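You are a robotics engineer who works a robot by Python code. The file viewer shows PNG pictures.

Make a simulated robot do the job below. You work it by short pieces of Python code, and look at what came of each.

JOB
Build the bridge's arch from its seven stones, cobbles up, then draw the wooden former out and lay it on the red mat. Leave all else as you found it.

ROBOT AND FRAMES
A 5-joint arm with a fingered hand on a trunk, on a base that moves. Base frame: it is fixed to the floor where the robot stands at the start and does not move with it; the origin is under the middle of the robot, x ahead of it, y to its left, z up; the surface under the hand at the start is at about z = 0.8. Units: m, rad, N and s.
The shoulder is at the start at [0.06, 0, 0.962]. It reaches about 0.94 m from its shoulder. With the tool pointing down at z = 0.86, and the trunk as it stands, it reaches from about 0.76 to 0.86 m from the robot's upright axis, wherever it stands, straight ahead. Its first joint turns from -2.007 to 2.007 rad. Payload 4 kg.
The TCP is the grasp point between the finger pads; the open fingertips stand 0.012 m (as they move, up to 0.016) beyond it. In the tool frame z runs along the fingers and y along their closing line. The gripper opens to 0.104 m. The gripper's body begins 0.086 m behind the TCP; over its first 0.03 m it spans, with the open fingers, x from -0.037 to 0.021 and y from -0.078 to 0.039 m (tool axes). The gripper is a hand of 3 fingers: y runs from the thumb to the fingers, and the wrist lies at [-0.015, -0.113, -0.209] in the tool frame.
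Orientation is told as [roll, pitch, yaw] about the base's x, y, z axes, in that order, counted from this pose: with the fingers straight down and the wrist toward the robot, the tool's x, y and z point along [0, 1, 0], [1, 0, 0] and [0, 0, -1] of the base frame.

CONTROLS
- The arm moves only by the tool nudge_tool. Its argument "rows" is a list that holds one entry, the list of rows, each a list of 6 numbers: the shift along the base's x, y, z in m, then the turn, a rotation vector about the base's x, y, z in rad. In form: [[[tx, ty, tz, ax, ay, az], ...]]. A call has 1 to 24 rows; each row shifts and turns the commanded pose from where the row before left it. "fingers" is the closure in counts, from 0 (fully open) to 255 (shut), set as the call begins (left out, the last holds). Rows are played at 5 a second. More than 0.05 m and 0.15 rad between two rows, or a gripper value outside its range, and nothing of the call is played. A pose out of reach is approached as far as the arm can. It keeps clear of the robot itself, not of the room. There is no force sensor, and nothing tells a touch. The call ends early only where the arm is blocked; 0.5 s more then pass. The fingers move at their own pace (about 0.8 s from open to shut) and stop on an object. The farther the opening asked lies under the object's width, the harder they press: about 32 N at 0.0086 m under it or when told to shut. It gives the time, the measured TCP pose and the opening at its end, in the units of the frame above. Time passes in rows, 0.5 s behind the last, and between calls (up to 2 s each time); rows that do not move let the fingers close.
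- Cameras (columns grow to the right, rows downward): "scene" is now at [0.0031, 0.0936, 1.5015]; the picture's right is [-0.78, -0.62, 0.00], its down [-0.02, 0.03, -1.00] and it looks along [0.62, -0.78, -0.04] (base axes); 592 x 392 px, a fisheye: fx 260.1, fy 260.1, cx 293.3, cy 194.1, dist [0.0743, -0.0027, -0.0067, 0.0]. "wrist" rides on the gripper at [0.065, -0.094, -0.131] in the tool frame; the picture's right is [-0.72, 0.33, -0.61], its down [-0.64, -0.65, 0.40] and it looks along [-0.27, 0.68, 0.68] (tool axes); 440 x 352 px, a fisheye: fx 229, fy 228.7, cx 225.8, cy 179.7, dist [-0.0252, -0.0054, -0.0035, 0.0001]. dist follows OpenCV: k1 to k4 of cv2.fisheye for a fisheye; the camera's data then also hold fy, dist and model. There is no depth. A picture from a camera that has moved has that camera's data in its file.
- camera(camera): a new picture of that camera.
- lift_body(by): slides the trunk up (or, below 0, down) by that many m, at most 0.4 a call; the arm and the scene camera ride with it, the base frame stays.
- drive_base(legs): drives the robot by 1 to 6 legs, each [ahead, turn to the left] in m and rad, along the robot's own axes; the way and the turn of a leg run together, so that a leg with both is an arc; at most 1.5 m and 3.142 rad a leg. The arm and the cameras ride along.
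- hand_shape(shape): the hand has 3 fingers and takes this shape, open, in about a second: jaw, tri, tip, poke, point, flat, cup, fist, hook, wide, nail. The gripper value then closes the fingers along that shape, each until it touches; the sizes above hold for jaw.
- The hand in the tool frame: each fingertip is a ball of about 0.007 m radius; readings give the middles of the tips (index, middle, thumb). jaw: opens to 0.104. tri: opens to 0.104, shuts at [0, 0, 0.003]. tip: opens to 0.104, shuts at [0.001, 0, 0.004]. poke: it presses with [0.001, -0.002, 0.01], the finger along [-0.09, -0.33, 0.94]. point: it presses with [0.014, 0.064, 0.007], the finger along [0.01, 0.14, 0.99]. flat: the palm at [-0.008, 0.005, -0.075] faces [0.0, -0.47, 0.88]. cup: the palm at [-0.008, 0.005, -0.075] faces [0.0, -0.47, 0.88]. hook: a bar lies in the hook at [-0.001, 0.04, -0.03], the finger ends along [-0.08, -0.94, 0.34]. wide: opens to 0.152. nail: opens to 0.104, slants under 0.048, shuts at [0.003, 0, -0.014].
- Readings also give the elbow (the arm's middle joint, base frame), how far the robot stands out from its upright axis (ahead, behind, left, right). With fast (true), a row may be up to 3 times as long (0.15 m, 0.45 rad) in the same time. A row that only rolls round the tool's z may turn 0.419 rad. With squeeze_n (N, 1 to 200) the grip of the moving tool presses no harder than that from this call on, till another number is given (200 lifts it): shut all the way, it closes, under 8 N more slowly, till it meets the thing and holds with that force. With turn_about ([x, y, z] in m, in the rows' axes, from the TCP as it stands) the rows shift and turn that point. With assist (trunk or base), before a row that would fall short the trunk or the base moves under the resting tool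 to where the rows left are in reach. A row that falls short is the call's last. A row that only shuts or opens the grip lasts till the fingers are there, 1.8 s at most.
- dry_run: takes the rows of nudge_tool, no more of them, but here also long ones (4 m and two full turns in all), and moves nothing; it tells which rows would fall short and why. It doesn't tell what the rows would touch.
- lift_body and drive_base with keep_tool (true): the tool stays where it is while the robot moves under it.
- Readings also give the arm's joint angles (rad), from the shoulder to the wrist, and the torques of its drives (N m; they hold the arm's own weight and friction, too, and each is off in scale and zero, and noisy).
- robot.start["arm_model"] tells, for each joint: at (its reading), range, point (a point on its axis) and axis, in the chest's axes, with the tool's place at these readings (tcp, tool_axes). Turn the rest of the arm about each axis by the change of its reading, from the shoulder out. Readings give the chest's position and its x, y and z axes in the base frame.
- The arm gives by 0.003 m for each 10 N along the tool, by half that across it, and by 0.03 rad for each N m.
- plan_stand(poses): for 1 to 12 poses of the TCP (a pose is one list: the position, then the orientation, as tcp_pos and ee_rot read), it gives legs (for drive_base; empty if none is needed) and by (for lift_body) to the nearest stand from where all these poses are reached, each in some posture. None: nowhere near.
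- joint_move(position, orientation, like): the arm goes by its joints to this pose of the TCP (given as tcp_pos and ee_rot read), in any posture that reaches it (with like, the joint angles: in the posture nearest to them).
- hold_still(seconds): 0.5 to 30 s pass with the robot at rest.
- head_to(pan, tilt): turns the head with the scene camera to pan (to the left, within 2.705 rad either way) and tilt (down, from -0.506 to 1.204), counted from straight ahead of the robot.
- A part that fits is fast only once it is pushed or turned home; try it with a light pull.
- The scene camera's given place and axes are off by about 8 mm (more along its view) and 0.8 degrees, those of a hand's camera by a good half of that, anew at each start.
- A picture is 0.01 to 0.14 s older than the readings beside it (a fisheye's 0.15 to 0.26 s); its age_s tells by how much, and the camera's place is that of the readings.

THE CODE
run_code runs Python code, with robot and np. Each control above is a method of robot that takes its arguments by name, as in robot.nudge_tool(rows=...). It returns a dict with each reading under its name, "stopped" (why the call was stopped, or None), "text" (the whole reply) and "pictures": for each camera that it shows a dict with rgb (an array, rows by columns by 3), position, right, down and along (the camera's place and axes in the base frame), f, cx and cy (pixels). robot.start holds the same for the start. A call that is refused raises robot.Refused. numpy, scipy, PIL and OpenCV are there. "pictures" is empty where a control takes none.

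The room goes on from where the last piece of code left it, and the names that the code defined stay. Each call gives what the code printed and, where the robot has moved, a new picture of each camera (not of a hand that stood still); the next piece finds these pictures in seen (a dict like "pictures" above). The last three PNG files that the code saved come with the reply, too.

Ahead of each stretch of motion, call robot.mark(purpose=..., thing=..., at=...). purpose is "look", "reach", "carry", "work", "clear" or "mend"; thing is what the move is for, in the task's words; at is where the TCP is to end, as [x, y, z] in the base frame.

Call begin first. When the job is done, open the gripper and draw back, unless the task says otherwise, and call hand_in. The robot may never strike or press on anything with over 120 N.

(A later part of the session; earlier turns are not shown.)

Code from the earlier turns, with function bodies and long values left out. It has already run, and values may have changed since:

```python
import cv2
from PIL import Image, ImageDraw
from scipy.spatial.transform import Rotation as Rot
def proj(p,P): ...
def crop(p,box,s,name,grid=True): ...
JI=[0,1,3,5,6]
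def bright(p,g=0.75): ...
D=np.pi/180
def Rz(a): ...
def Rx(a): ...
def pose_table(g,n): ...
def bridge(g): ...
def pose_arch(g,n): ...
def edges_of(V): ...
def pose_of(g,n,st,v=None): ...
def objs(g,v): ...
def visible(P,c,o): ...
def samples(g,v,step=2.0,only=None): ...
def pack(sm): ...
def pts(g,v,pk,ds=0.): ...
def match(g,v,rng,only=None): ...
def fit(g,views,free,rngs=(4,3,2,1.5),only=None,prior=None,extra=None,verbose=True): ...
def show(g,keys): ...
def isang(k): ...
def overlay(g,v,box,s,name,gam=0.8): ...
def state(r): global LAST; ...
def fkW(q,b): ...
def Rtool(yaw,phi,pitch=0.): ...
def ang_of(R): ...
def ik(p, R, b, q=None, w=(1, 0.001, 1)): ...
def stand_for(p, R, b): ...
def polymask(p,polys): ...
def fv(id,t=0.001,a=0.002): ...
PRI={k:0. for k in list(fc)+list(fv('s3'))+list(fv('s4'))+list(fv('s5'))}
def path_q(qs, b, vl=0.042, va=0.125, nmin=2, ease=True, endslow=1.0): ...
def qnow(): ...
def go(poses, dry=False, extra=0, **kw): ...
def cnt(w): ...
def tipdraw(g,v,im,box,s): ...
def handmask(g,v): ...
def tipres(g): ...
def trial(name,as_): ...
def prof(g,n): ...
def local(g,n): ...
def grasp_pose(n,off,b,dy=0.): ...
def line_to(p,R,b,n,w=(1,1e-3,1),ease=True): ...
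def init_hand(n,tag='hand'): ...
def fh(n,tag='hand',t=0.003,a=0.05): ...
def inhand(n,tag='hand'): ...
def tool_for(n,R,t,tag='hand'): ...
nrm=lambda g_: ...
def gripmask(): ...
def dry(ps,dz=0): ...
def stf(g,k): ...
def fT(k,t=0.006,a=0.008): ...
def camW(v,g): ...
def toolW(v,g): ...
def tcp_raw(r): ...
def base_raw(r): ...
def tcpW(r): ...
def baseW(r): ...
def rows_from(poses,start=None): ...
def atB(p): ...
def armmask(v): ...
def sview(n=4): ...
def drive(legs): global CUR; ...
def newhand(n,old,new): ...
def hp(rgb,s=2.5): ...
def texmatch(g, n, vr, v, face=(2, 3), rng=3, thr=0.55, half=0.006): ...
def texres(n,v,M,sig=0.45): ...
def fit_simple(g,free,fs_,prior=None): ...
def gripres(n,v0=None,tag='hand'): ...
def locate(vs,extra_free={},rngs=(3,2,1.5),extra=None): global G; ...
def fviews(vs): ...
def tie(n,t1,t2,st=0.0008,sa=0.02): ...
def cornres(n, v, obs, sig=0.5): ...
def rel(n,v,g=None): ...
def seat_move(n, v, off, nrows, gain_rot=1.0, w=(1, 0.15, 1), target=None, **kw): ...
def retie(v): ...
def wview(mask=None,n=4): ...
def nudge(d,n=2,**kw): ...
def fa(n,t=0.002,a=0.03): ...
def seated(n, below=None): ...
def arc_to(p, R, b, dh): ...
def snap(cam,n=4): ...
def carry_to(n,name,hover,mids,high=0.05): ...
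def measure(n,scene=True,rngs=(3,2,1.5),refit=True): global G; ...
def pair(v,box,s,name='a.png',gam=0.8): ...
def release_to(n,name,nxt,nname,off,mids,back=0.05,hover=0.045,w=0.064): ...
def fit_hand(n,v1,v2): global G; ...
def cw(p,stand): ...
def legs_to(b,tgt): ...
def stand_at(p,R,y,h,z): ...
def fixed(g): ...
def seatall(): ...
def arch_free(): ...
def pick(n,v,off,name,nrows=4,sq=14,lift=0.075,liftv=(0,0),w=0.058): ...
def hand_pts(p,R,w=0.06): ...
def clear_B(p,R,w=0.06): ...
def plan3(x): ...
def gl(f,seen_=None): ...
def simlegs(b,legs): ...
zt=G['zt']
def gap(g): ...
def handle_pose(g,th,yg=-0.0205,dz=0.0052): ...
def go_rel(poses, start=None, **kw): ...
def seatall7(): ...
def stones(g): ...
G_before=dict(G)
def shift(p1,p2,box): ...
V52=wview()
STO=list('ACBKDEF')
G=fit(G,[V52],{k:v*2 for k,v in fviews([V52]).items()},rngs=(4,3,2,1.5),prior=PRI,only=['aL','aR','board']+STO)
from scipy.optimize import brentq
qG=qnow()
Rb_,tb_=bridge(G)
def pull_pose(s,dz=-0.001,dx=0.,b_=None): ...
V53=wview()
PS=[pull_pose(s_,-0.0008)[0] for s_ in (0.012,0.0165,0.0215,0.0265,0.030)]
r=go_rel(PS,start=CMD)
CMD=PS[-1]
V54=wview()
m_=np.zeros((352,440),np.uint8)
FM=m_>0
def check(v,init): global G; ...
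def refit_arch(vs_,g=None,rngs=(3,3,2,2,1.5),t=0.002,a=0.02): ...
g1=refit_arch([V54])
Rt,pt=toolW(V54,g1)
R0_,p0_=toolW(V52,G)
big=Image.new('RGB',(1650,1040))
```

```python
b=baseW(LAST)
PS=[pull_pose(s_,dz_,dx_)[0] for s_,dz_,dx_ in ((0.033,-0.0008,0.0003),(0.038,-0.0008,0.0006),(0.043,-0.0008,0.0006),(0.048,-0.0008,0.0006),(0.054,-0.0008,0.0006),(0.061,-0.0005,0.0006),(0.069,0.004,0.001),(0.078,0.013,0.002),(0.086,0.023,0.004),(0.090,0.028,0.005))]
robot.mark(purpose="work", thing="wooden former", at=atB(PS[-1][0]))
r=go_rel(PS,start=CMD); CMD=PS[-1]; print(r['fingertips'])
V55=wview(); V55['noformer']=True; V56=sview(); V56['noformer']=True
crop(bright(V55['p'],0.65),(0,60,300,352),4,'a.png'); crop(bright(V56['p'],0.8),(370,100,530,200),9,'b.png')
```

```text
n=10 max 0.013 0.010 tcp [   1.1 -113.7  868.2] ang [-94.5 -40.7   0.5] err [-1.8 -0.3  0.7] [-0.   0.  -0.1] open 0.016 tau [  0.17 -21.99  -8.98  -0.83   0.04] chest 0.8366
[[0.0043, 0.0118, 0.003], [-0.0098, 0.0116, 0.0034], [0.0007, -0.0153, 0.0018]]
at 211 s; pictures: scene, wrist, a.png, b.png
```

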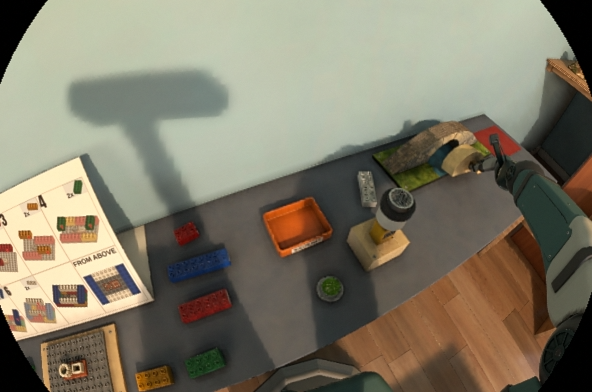

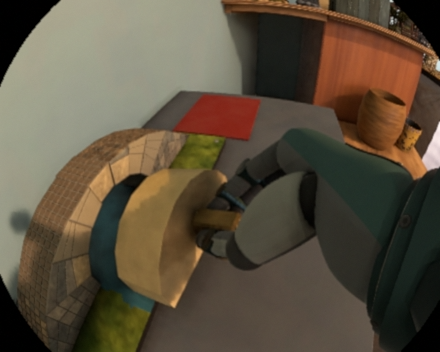

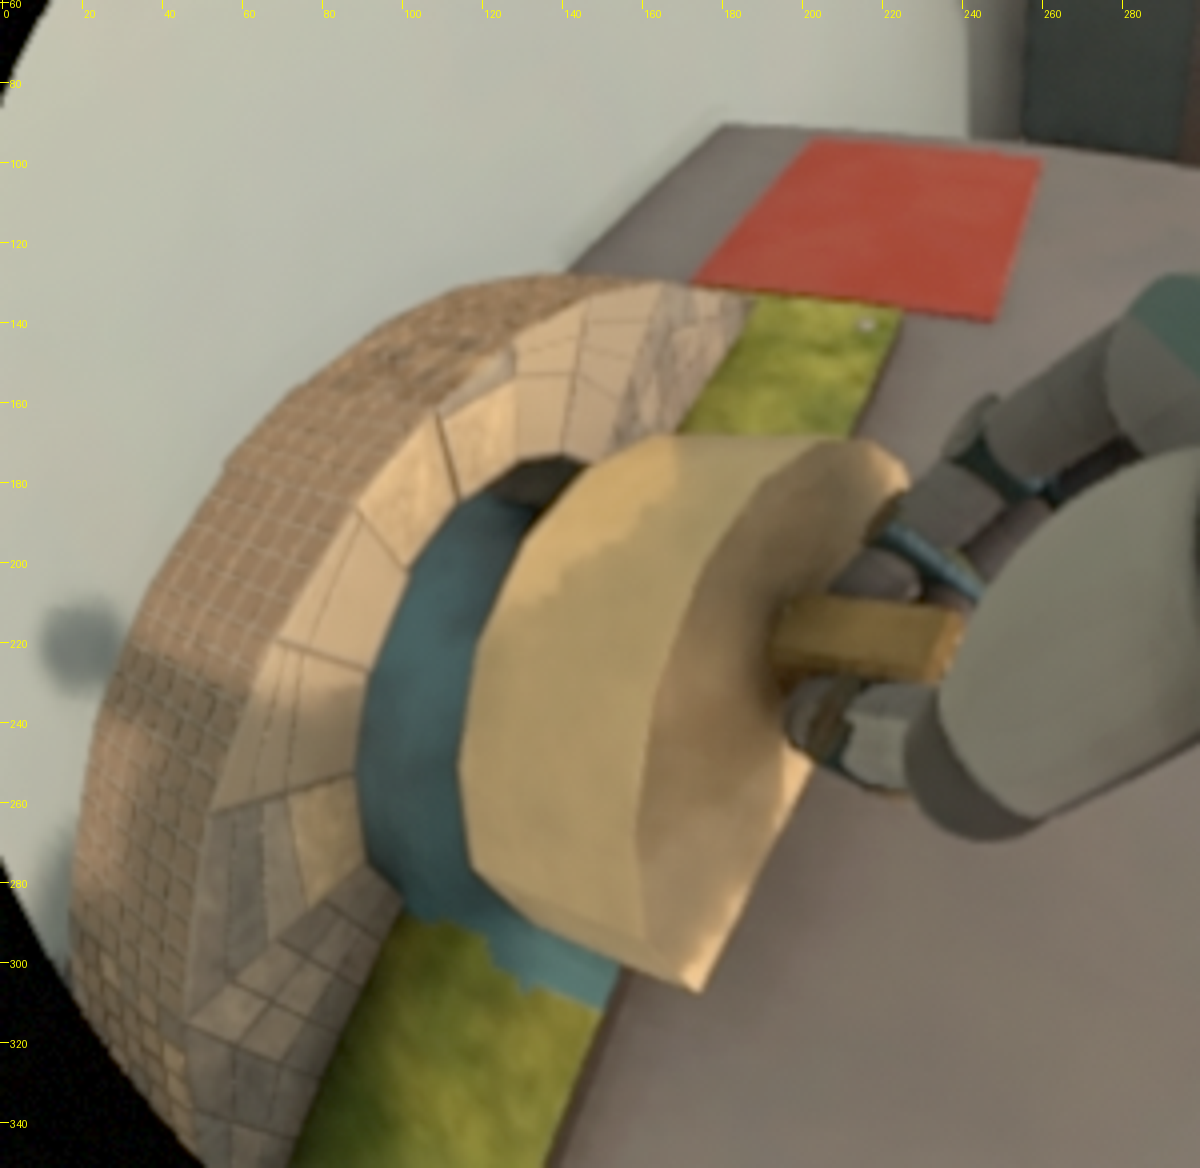

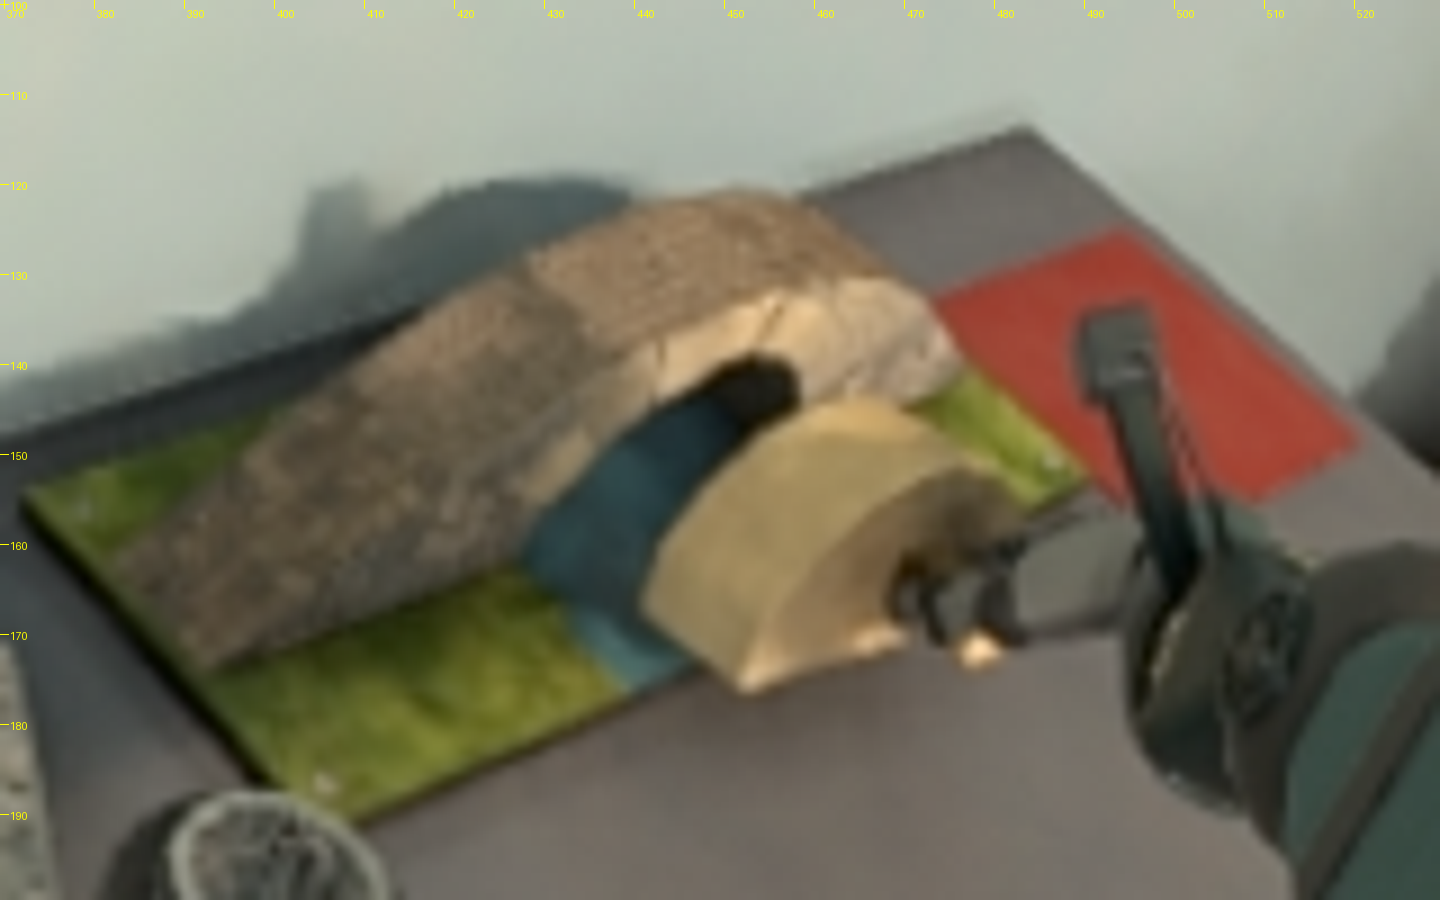

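```python
_objs0=objs
def former_local(g):
    h=dict(g); h.update(fx=0.,fy=0.,fyaw=0.); o=fixed(h); R,t=bridge(g)
    return {k:(o[k]-t)@R for k in ('former','handle')}
Rt,pt=toolW(V52,G); RF0=Rt.T@Rb_@Rz(G['fyaw']); tF0=Rt.T@(tb_+Rb_@np.array([G['fx'],G['fy']-0.001,0])-pt)
PIVF=np.array([0,-0.04,0.029])
def former_inhand(g,tag):
    d=np.array([g.get(tag+'%d'%i,0.) for i in range(6)]); Rd=Rot.from_rotvec(d[3:]).as_matrix()
    return RF0@Rd, tF0+RF0@(d[:3]+PIVF-Rd@PIVF)
def objs(g,v):
    o=_objs0(g,v)
    if v.get('fh'):
        Rt,pt=toolW(v,g); R,t=former_inhand(g,v['fh'])
        for k,V in former_local(g).items(): o[k]=(V@R.T+t)@Rt.T+pt
    if v.get('fm'):
        for k,V in former_local(g).items(): o[k]=V@Rz(g['Myaw']).T+np.array([g['Mx'],g['My'],g['zt']+g['Mz']])
    return o
FF=lambda tag,t=0.002,a=0.05:{tag+'%d'%i:(t if i<3 else a) for i in range(6)}
V55['fh']='Fa_'
best=None
for a0 in (-4,-8,-12,-16):
    g=dict(G); g['Fa_3']=a0*D
    g=fit(g,[V55],FF('Fa_'),rngs=(4,3,2,1.5),only=['former','handle']); show(g,FF('Fa_'))
    if a0==-8: best=g
G=best
G=fit(G,[V55],{k:x*2 for k,x in fviews([V55]).items()},rngs=(5,3,2,1.5),prior=PRI,only=['aL','aR','board']+STO); show(G,fv(V55['id']))
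pair(V55,(10,110,250,330),4,'a.png',0.65)
```

```text
rms 0.453 203
Fa_0=1.0(0.3)  Fa_1=2.0(0.4)  Fa_2=-1.8(0.6)  Fa_3=-10.7(0.3)  Fa_4=1.7(0.5)  Fa_5=0.5(0.2)
rms 0.435 203
Fa_0=1.0(0.3)  Fa_1=2.0(0.4)  Fa_2=-1.6(0.6)  Fa_3=-10.8(0.3)  Fa_4=1.7(0.5)  Fa_5=0.5(0.2)
rms 0.43 205
Fa_0=1.1(0.3)  Fa_1=1.8(0.4)  Fa_2=-1.4(0.6)  Fa_3=-10.9(0.2)  Fa_4=2.0(0.4)  Fa_5=0.5(0.2)
rms 0.452 205
Fa_0=1.0(0.3)  Fa_1=1.9(0.4)  Fa_2=-1.5(0.6)  Fa_3=-10.9(0.3)  Fa_4=1.8(0.5)  Fa_5=0.5(0.2)
rms 0.556 750
w110_0=-0.5(0.3)  w110_1=1.8(0.4)  w110_2=2.3(0.4)  w110_3=-0.1(0.1)  w110_4=0.3(0.1)  w110_5=-0.2(0.1)
at 211 s; pictures: a.png
```

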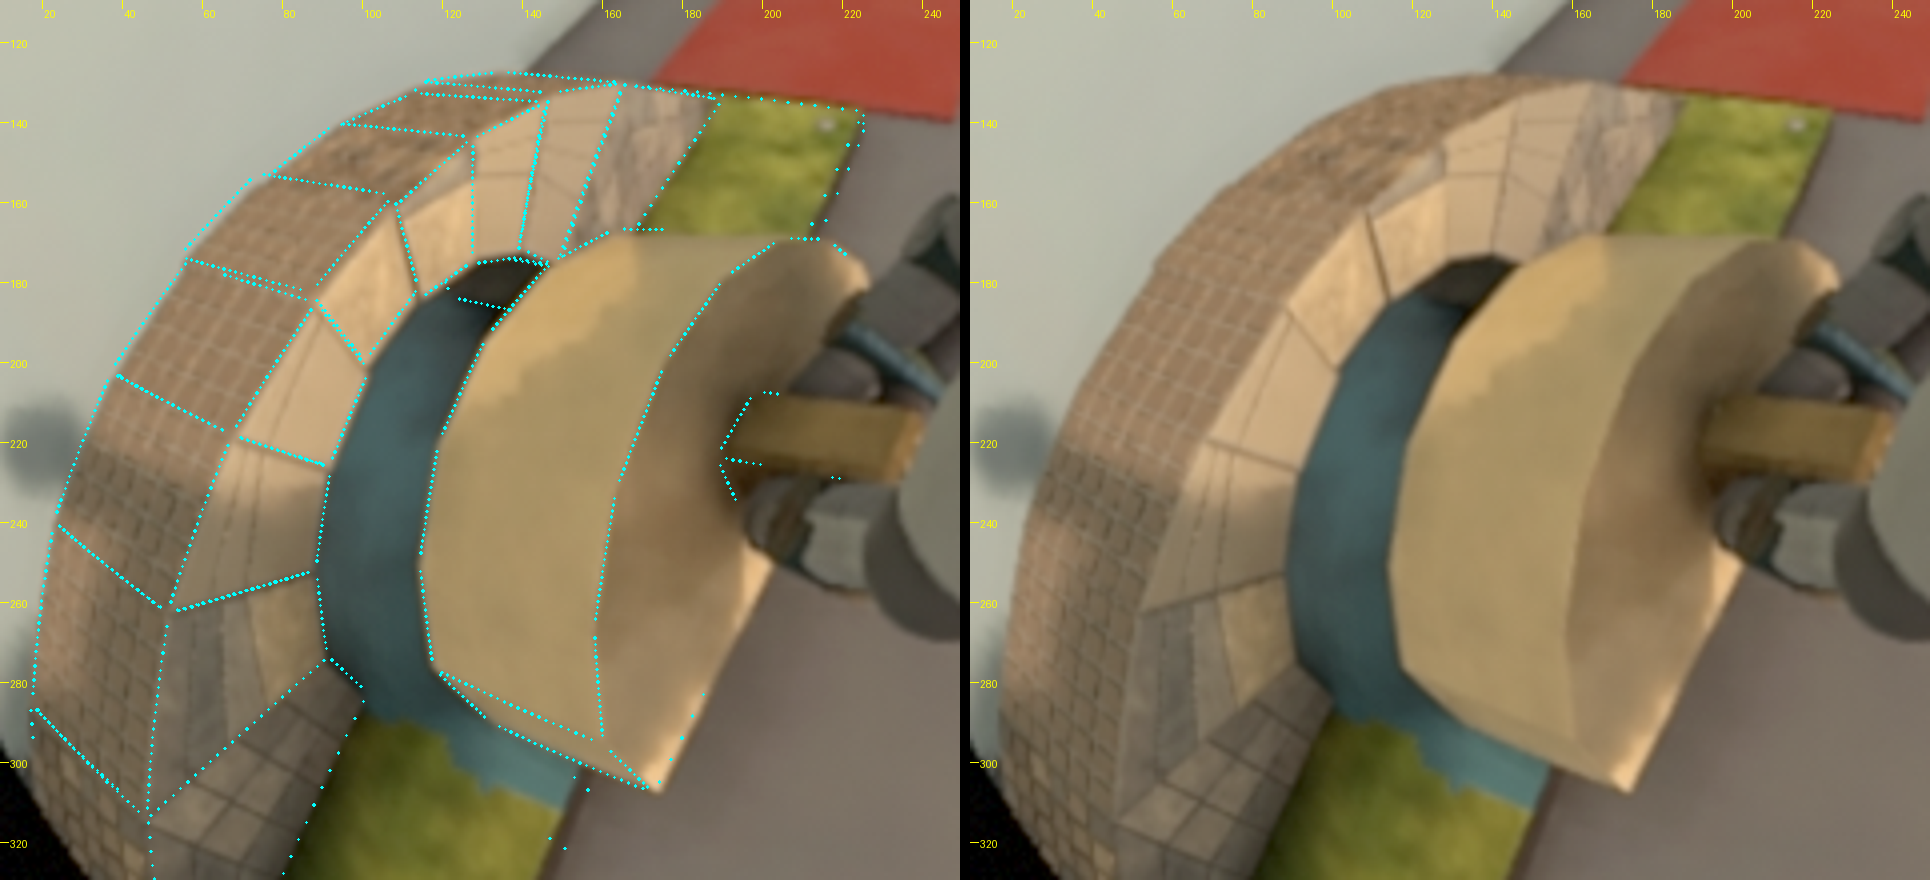

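```python
V57=wview(); V57['noformer']=True; V57['fh']='Fb_'
for i in range(6): G['Fb_%d'%i]=G['Fa_%d'%i]
G=fit(G,[V57],FF('Fb_'),rngs=(3,2,1.5),only=['former','handle']); show(G,FF('Fb_'))
print(shift(V55['p'],V57['p'],(115,170,190,305)), LAST['clock'])
b=baseW(LAST); MAT=np.array([0.316,-0.031,zt+0.001])
def mat_pose(b_,tag,frac=1.0,q_=None):
    d={k:(v*frac if k in (tag+'3',) else v) for k,v in G.items() if k.startswith(tag)}
    R,t=former_inhand(d,tag)
    def T(al):
        Rf=Rz(al); Rt=Rf@R.T; return MAT+Rf@np.array([0,0.010,0])-Rt@t,Rt
    def f(al):
        P,Q=T(al); q,e,rv=ik(P,Q,b_,qG,w=(1,1,1)); return (Q@rv)[2]
    al=brentq(f,-0.7,0.7,xtol=1e-5); P,Q=T(al); q,e,rv=ik(P,Q,b_,qG,w=(1,1,1)); return P,Q,al,q,e,rv
for L in (0.32,0.36,0.40):
    bb=simlegs(b,[[L,0]])[0]
    for fr_ in (0,0.5,1):
        P,Q,al,q,e,rv=mat_pose(bb,'Fb_',fr_); print(L,fr_,P.round(3),round(al/D,1),q[JI].round(2),round(e,4),(rv/D).round(1),fkW(qnow(),bb)[0].round(3))
```

```text
rms 0.353 204
Fb_0=1.9(0.3)  Fb_1=3.4(0.5)  Fb_2=-3.7(0.7)  Fb_3=-10.3(0.3)  Fb_4=2.2(0.4)  Fb_5=1.1(0.3)
(array([-0.  ,  0.01], dtype=float32), 1.0) 211.1
0.32 0 [ 0.315 -0.062  0.834] 2.7 [-0.89  0.72  1.22  0.25  0.94] 0.0 [-0. -0.  0.] [ 0.318 -0.162  0.868]
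0.32 0.5 [ 0.314 -0.063  0.834] 0.0 [-0.89  0.7   1.3   0.13  1.02] 0.0 [-0. -0.  0.] [ 0.318 -0.162  0.868]
0.32 1 [ 0.313 -0.063  0.833] -2.2 [-0.89  0.68  1.37  0.01  1.09] 0.0 [-0. -0.  0.] [ 0.318 -0.162  0.868]
0.36 0 [ 0.317 -0.062  0.834] 5.0 [-0.93  0.65  1.34  0.2   0.94] 0.0 [-0. -0.  0.] [ 0.358 -0.168  0.868]
0.36 0.5 [ 0.315 -0.063  0.834] 2.3 [-0.93  0.63  1.41  0.08  1.02] 0.0 [-0. -0.  0.] [ 0.358 -0.168  0.868]
0.36 1 [ 0.314 -0.064  0.833] 0.1 [-0.93  0.62  1.48 -0.03  1.09] 0.0 [-0. -0.  0.] [ 0.358 -0.168  0.868]
0.4 0 [ 0.318 -0.062  0.834] 7.3 [-0.97  0.59  1.44  0.16  0.94] 0.0 [ 0.  0. -0.] [ 0.397 -0.174  0.868]
0.4 0.5 [ 0.317 -0.063  0.834] 4.7 [-0.97  0.57  1.51  0.04  1.02] 0.0 [-0. -0.  0.] [ 0.397 -0.174  0.868]
0.4 1 [ 0.315 -0.064  0.833] 2.5 [-0.97  0.56  1.57 -0.07  1.09] 0.0 [-0. -0.  0.] [ 0.397 -0.174  0.868]
at 211 s; pictures: none, as the robot has not moved
```

```python
for i in range(6): G['Fb_%d'%i]=G['Fa_%d'%i]
bb=simlegs(b,[[0.33,0]])[0]; PM,QM,al,qM,e,rv=mat_pose(bb,'Fb_',0.5)
robot.mark(purpose="carry", thing="wooden former", at=atB(PM))
P0_,R0_=CMD; qn,e,rv=ik(P0_+[0,-0.002,0.004],Rz(-2.7*D)@Rx(5.4*D)@R0_,b,qnow(),w=(1,1,1)); print((rv/D).round(1))
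qs_,_,_=ik(P0_,R0_,b,qnow(),w=(1,1,1))
PS=[fkW(0.5*(qs_+qn),b),fkW(qn,b)]
r=go_rel(PS,start=CMD,fingers=255,squeeze_n=32); print(r['fingertips'])
V58=wview(); V58['noformer']=True; V58['fh']='Fb_'
G=fit(G,[V58],FF('Fb_',0.001,0.05),rngs=(3,2,1.5),only=['former','handle']); show(G,FF('Fb_'))
o=objs(G,V58); print('lowest',o['former'][:,2].min().round(4),'rear',o['former'][:,1].max().round(4))
if abs(G['Fb_3'])<16*D and o['former'][:,2].min()>0.82 and r['opening']>0.01:
    r=drive([[0.33,0.0]])
    V59=sview(); V60=wview()
    for v in (V59,V60): v['noformer']=True
    crop(bright(V60['p'],0.65),(0,40,330,352),3,'a.png'); crop(bright(V59['p'],0.8),(280,100,540,230),6,'b.png')
```

```text
[-0.4 -0.2  0.1]
n=2 max 0.002 0.053 tcp [   3.5 -115.2  872.3] ang [-98.3 -46.   -0.2] err [0.5 0.3 0.8] [ 0.   0.3 -0.3] open 0.0093 tau [  0.08 -21.92  -8.55  -0.84   0.05] chest 0.8366
[[0.0089, 0.0139, 0.004], [-0.0114, 0.006, 0.0026], [-0.0009, -0.0122, 0.0006]]
rms 0.253 206
Fb_0=0.5(0.6)  Fb_1=2.6(0.4)  Fb_2=-1.5(0.7)  Fb_3=-11.9(0.8)  Fb_4=1.5(1.3)  Fb_5=-1.2(1.2)
lowest 0.8273 rear -0.045
at 212 s; pictures: scene, wrist
```

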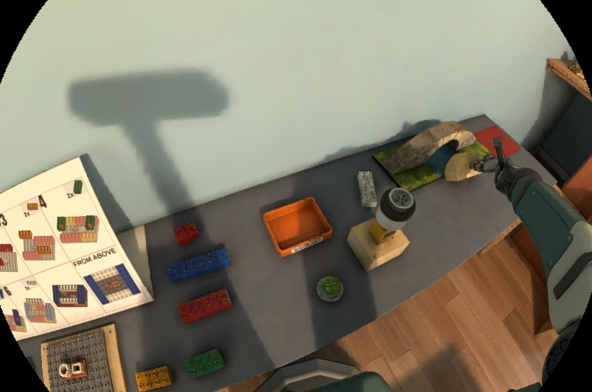

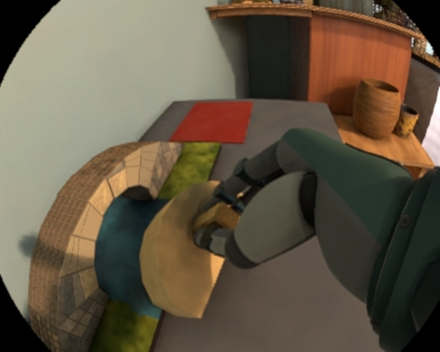

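```python
V59=sview(); V59['noformer']=True
V60=wview(); V60['noformer']=True
print(shift(V58['p'],V60['p'],(135,175,230,320)),LAST['clock'])
crop(bright(V60['p'],0.55),(110,150,280,330),7,'a.png'); crop(bright(V59['p'],0.7),(410,120,520,200),13,'b.png')
```

```text
(array([0., 0.], dtype=float32), 1.0) 212.0
at 212 s; pictures: a.png, b.png
```

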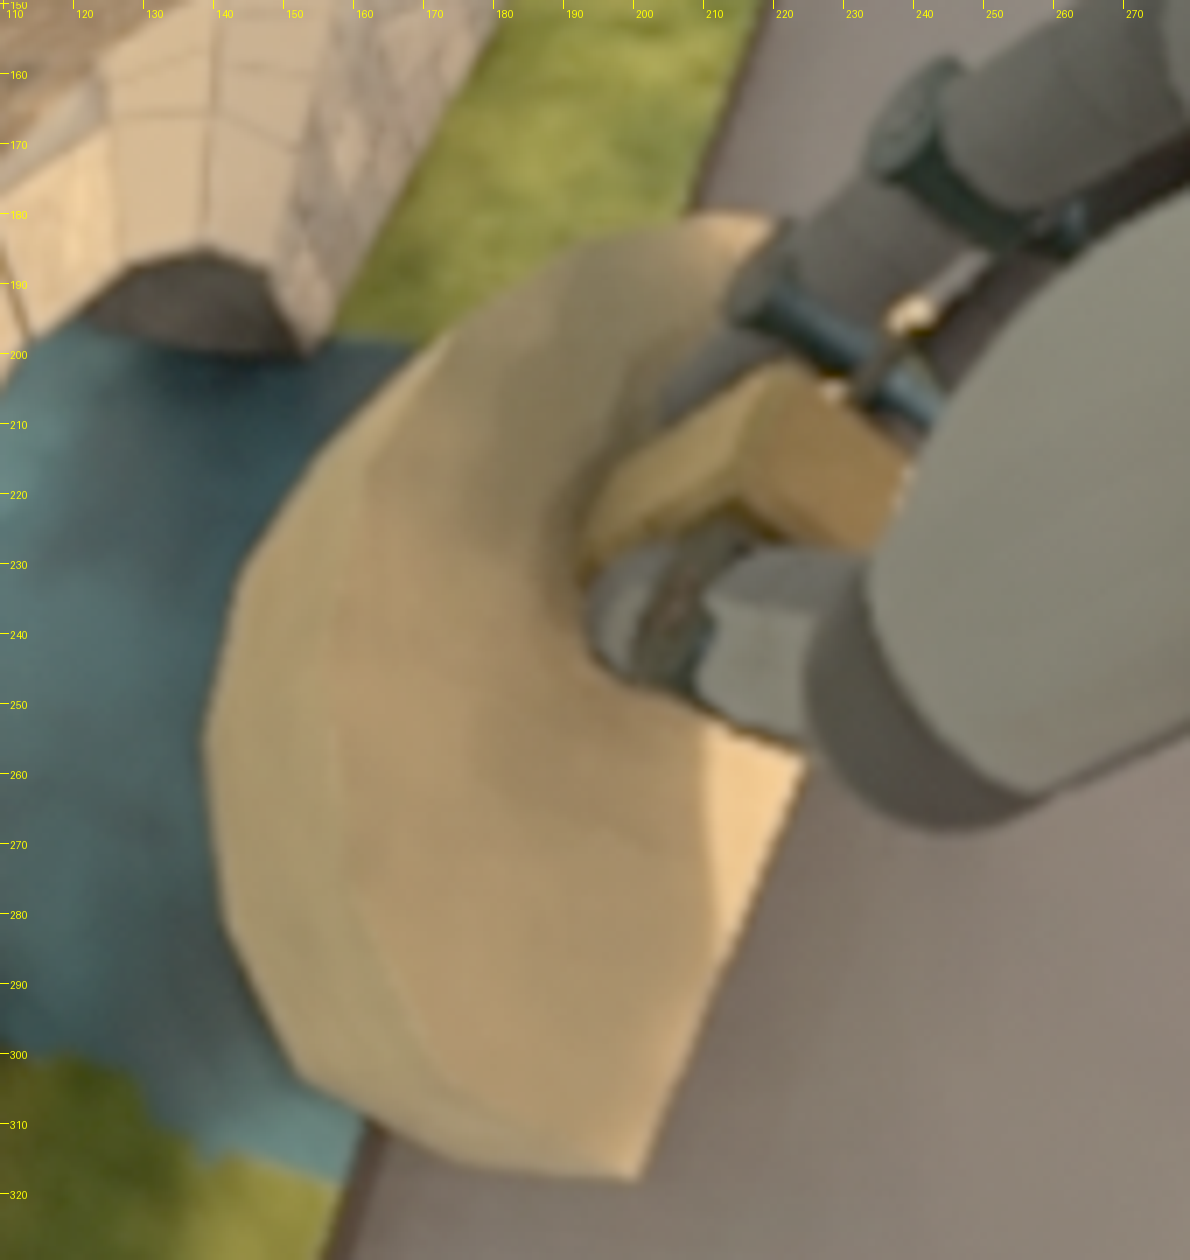

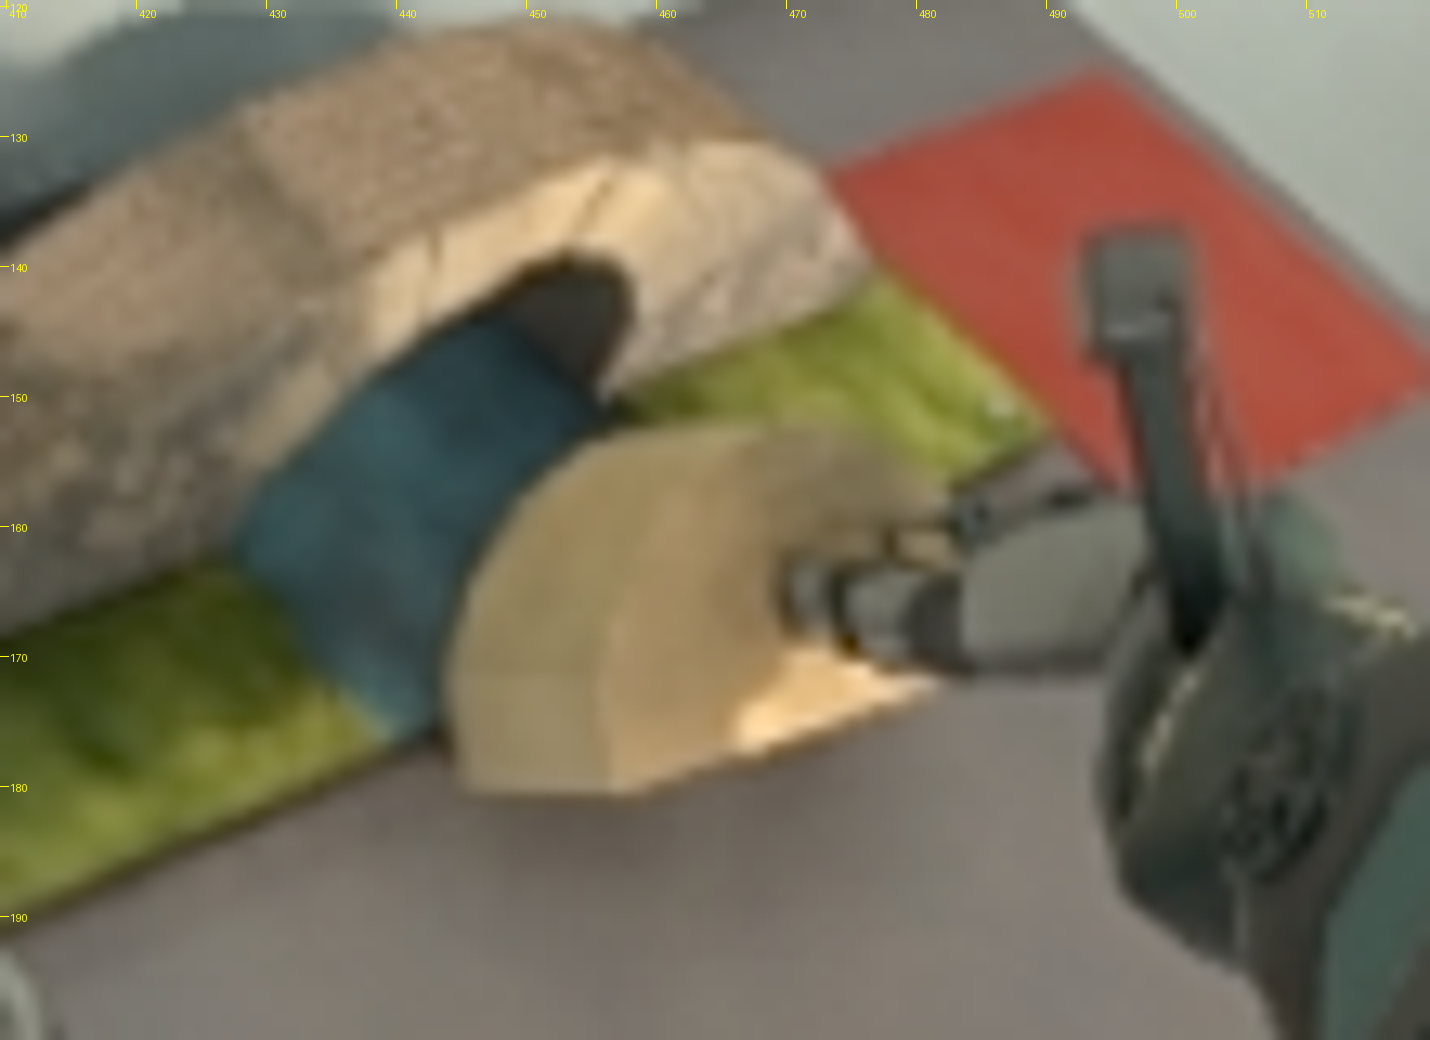

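```python
Rt,pt=toolW(V60,G)
m2=np.zeros((352,440),np.uint8); cv2.fillPoly(m2,[np.array([(135,255),(140,225),(170,195),(195,178),(230,176),(230,262),(204,322),(150,310)],np.int32)],1)
V60['mask0']=V60['mask']; V60['mask']=V60['mask0']|(m2>0)
for i in range(6): G[V60['id']+'_%d'%i]=G[V55['id']+'_%d'%i]
G=fit(G,[V60],{k:x*2 for k,x in fviews([V60]).items()},rngs=(5,3,2,1.5),only=['aL','aR','board']+STO); show(G,fv(V60['id']))
V60['mask']=V60['mask0']; V60['fh']='Fc_'
res=[]
for a0 in (-35,-42,-50,-58):
    g=dict(G); g['Fc_3']=a0*D
    g=fit(g,[V60],FF('Fc_',0.004,0.1),rngs=(6,4,3,2,1.5),only=['former','handle']); show(g,FF('Fc_')); res.append(g)
big=Image.new('RGB',(1700,1800))
for i,g in enumerate(res): big.paste(overlay(g,V60,(110,150,280,330),5,'a.png',0.55),(850*(i%2),900*(i//2)))
big.save('a.png')
```

```text
rms 0.505 743
w115_0=1.1(0.3)  w115_1=1.8(0.4)  w115_2=4.3(0.4)  w115_3=-0.5(0.1)  w115_4=0.5(0.1)  w115_5=0.3(0.1)
rms 0.356 196
Fc_0=-6.9(0.5)  Fc_1=3.6(0.5)  Fc_2=-0.6(0.7)  Fc_3=-37.3(0.6)  Fc_4=4.2(0.7)  Fc_5=-12.5(0.6)
rms 0.457 179
Fc_0=-2.3(0.5)  Fc_1=6.1(0.4)  Fc_2=-0.8(0.7)  Fc_3=-52.4(0.3)  Fc_4=-2.6(0.4)  Fc_5=0.9(0.5)
rms 0.442 180
Fc_0=-2.1(0.5)  Fc_1=6.2(0.4)  Fc_2=-1.0(0.7)  Fc_3=-52.4(0.3)  Fc_4=-2.6(0.4)  Fc_5=1.0(0.5)
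rms 0.45 188
Fc_0=-5.0(0.4)  Fc_1=6.6(0.4)  Fc_2=-0.3(0.6)  Fc_3=-53.2(0.3)  Fc_4=-4.7(0.4)  Fc_5=-0.5(0.4)
at 212 s; pictures: a.png
```

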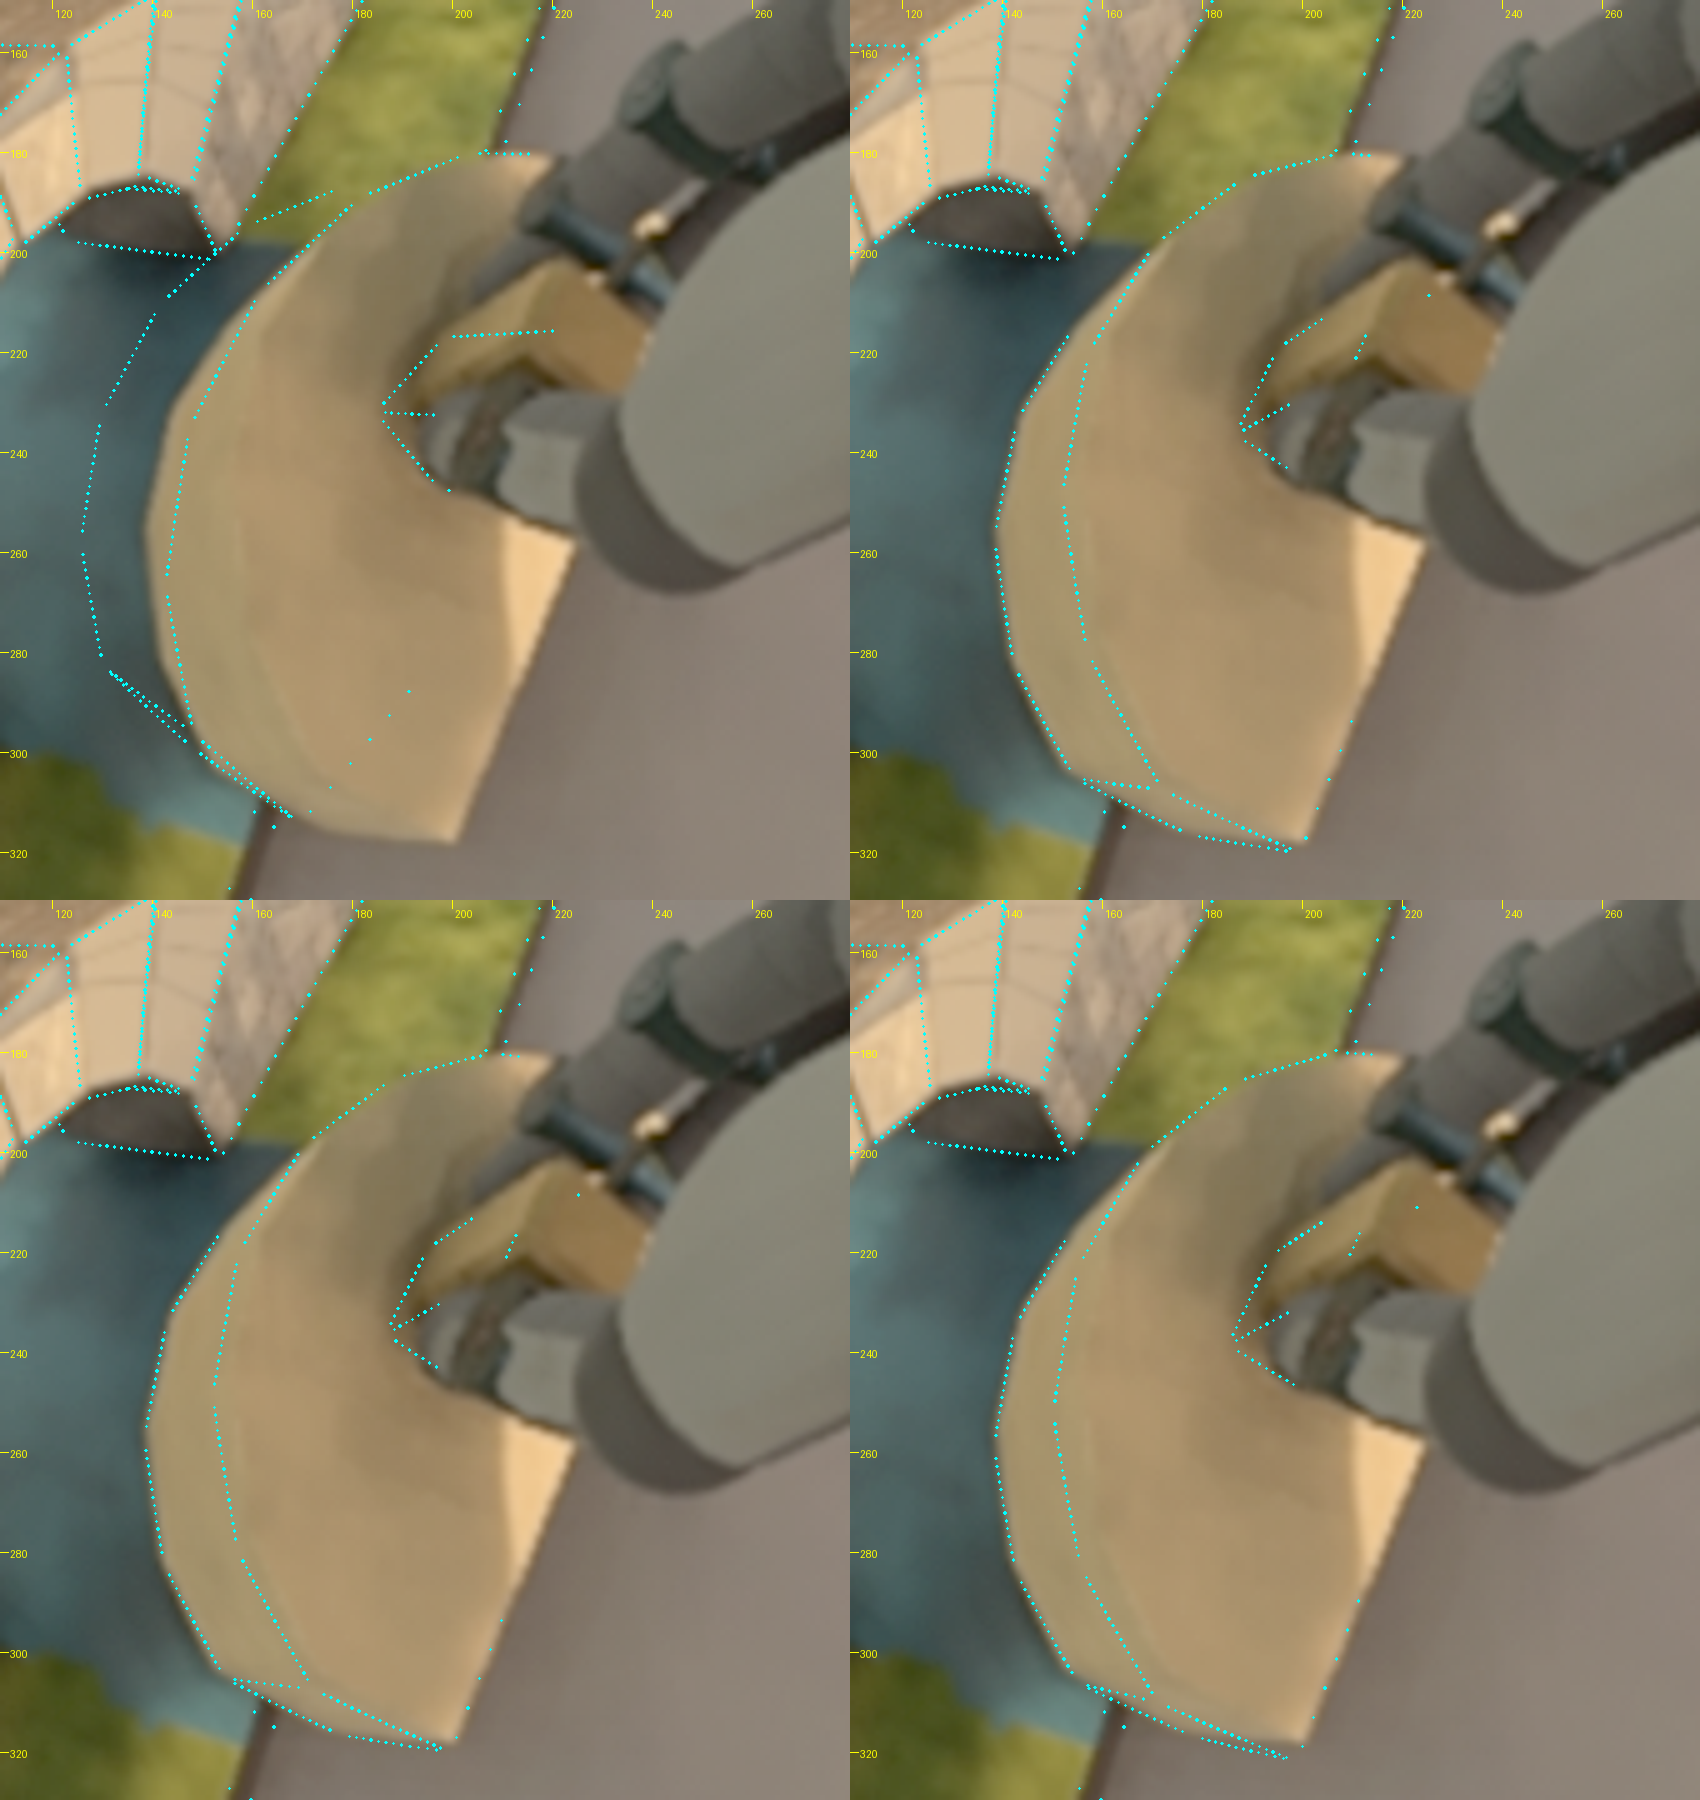

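```python
G=res[2]; V59['fh']=None
FL=former_local(G); print((FL['former']*1000).round(0).tolist()); print((FL['handle']*1000).round(0).tolist())
V59['mask']=V59['mask']|False
mm=np.zeros((392,592),np.uint8); cv2.fillPoly(mm,[np.array([(441,150),(490,148),(490,185),(441,185)],np.int32)],1); V59['mask']=V59['mask']|(mm>0)
G=fit(G,[V59],fviews([V59]),rngs=(3,2,1.5),prior=PRI,only=['aL','aR','board']+STO)
xf=FL['former'][:,0].min(); yf=FL['former'][:,1].min(); zs=FL['former'][1,2]; hy=FL['handle'][:,1].min()
obsW=[((xf,yf,0),(200.7,317.7)),((xf,-yf,0),(173.5,315.2)),((xf,-yf,zs),(152,303)),((-0.009,hy,0.0376),(214.5,217.5)),((0.009,hy,0.0376),(221,201.3)),((0.009,hy,0.020),(240,215.5)),((-0.009,yf,0.0376),(192,230))]
obsS=[((xf,yf,0),(458,180.6)),((xf,-yf,0),(445,180.6))]
def exP(g):
    Rt,pt=toolW(V60,g); R,t=former_inhand(g,'Fc_'); W_=lambda x:pt+Rt@(R@np.array(x)+t)
    return np.concatenate([(proj(camW(V60,g),W_(x))-u)/0.6 for x,u in obsW]+[(proj(camW(V59,g),W_(x))-u)/0.3 for x,u in obsS])
G=fit(G,[V60],FF('Fc_',0.006,0.15),rngs=(3,2,1.5),only=['former'],extra=exP); show(G,FF('Fc_')); print(exP(G).round(1))
o=objs(G,V60); Vf_=o['former']; print('lowest pts',(Vf_[np.argsort(Vf_[:,2])[:4]]*1000).round(1).tolist(),'rear y',Vf_[:,1].max())
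Rt,pt=toolW(V60,G); R,t=former_inhand(G,'Fc_'); print('former in W',Rot.from_matrix(Rt@R).as_euler('ZYX',degrees=True).round(1),'tcp',pt)
for t_ in LAST['fingertips']: print('tip in former',((np.array(t_)-t)@R*1000).round(1))
pair(V60,(110,150,280,330),5,'a.png',0.55)
```

```text
[[-66.0, -22.0, 0.0], [-66.0, -22.0, 24.0], [-53.0, -22.0, 43.0], [-34.0, -22.0, 57.0], [-12.0, -22.0, 65.0], [12.0, -22.0, 65.0], [34.0, -22.0, 57.0], [53.0, -22.0, 43.0], [66.0, -22.0, 24.0], [66.0, -22.0, 0.0], [-66.0, 22.0, 0.0], [-66.0, 22.0, 24.0], [-53.0, 22.0, 43.0], [-34.0, 22.0, 57.0], [-12.0, 22.0, 65.0], [12.0, 22.0, 65.0], [34.0, 22.0, 57.0], [53.0, 22.0, 43.0], [66.0, 22.0, 24.0], [66.0, 22.0, 0.0]]
[[-9.0, -58.0, 20.0], [-9.0, -58.0, 38.0], [9.0, -58.0, 38.0], [9.0, -58.0, 20.0], [-9.0, -22.0, 20.0], [-9.0, -22.0, 38.0], [9.0, -22.0, 38.0], [9.0, -22.0, 20.0]]
rms 0.398 314
rms 0.87 173
Fc_0=1.9(0.4)  Fc_1=5.0(0.3)  Fc_2=-1.7(0.6)  Fc_3=-50.9(0.3)  Fc_4=1.6(0.3)  Fc_5=2.9(0.4)
[-0.9 -0.6  3.3  1.4  1.3  0.6  1.   0.7  3.7 -1.8  0.6 -2.1 -4.4  5.4
 -3.1 -1.7  0.1 -2.8]
lowest pts [[69.6, -98.1, 800.6], [-62.0, -84.0, 808.2], [72.4, -80.6, 817.3], [-59.1, -66.4, 825.0]] rear y -0.043405891683104283
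former in W [ -6.1   3.3 -46.6] tcp [ 0.00303808 -0.11569021  0.87399897]
tip in former [ 11.8 -42.9  39.2]
tip in former [  4.1 -43.2  18.7]
tip in former [-14.3 -44.6  29. ]
at 212 s; pictures: a.png
```

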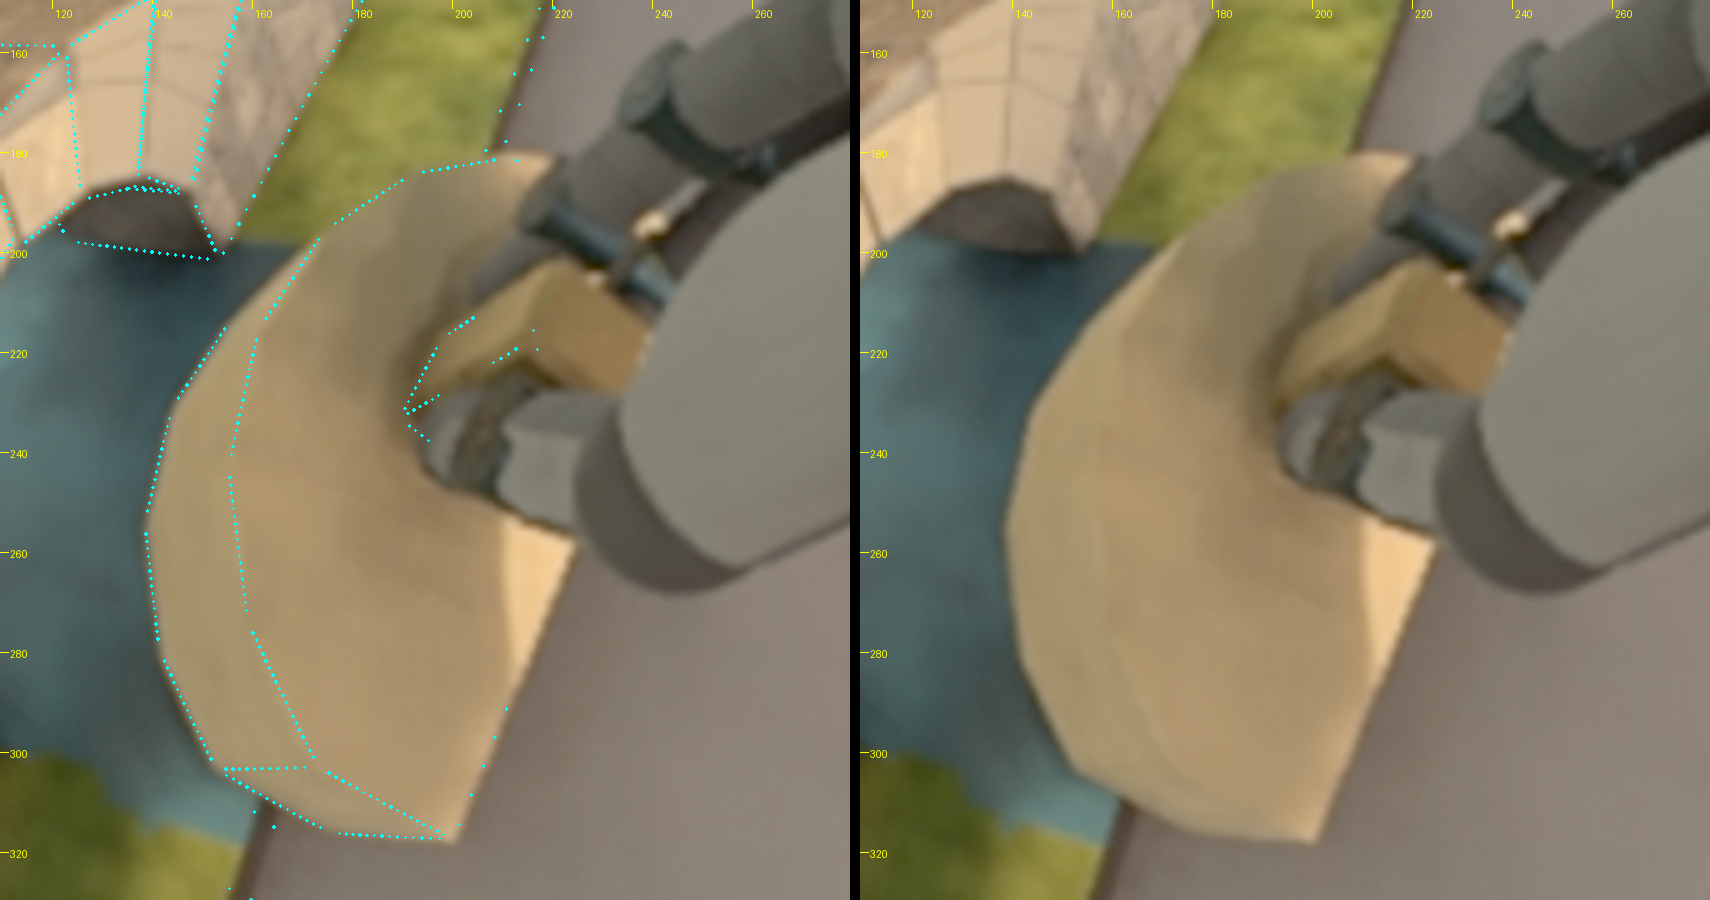

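```python
robot.mark(purpose="carry", thing="wooden former", at=atB(PM))
r=state(robot.nudge_tool(rows=[[[0,0,0.005,0,0,0],[0,0,0.005,0,0,0],[0,0,0.002,0,0,0]]])); print(r['clock'],r['opening'],r['fingertips'],np.array(r['joint torques'])[JI])
V61=wview(); V61['noformer']=True; V61['fh']='Fd_'
for i in range(6): G['Fd_%d'%i]=G['Fc_%d'%i]
print(shift(V60['p'],V61['p'],(195,198,240,232)))
big=Image.new('RGB',(1710,900))
big.paste(crop(bright(V60['p'],0.55),(110,150,280,330),5,'a.png'),(0,0)); big.paste(crop(bright(V61['p'],0.55),(110,150,280,330),5,'a.png'),(860,0)); big.save('a.png')
```

```text
213.1 0.0088 [[0.005, 0.0143, 0.0036], [-0.0114, 0.006, 0.0026], [-0.0017, -0.0109, 0.002]] [ -0.19 -21.46  -8.24  -0.89   0.06]
(array([-1.95, -3.64], dtype=float32), 0.656)
at 213 s; pictures: scene, wrist, a.png
```

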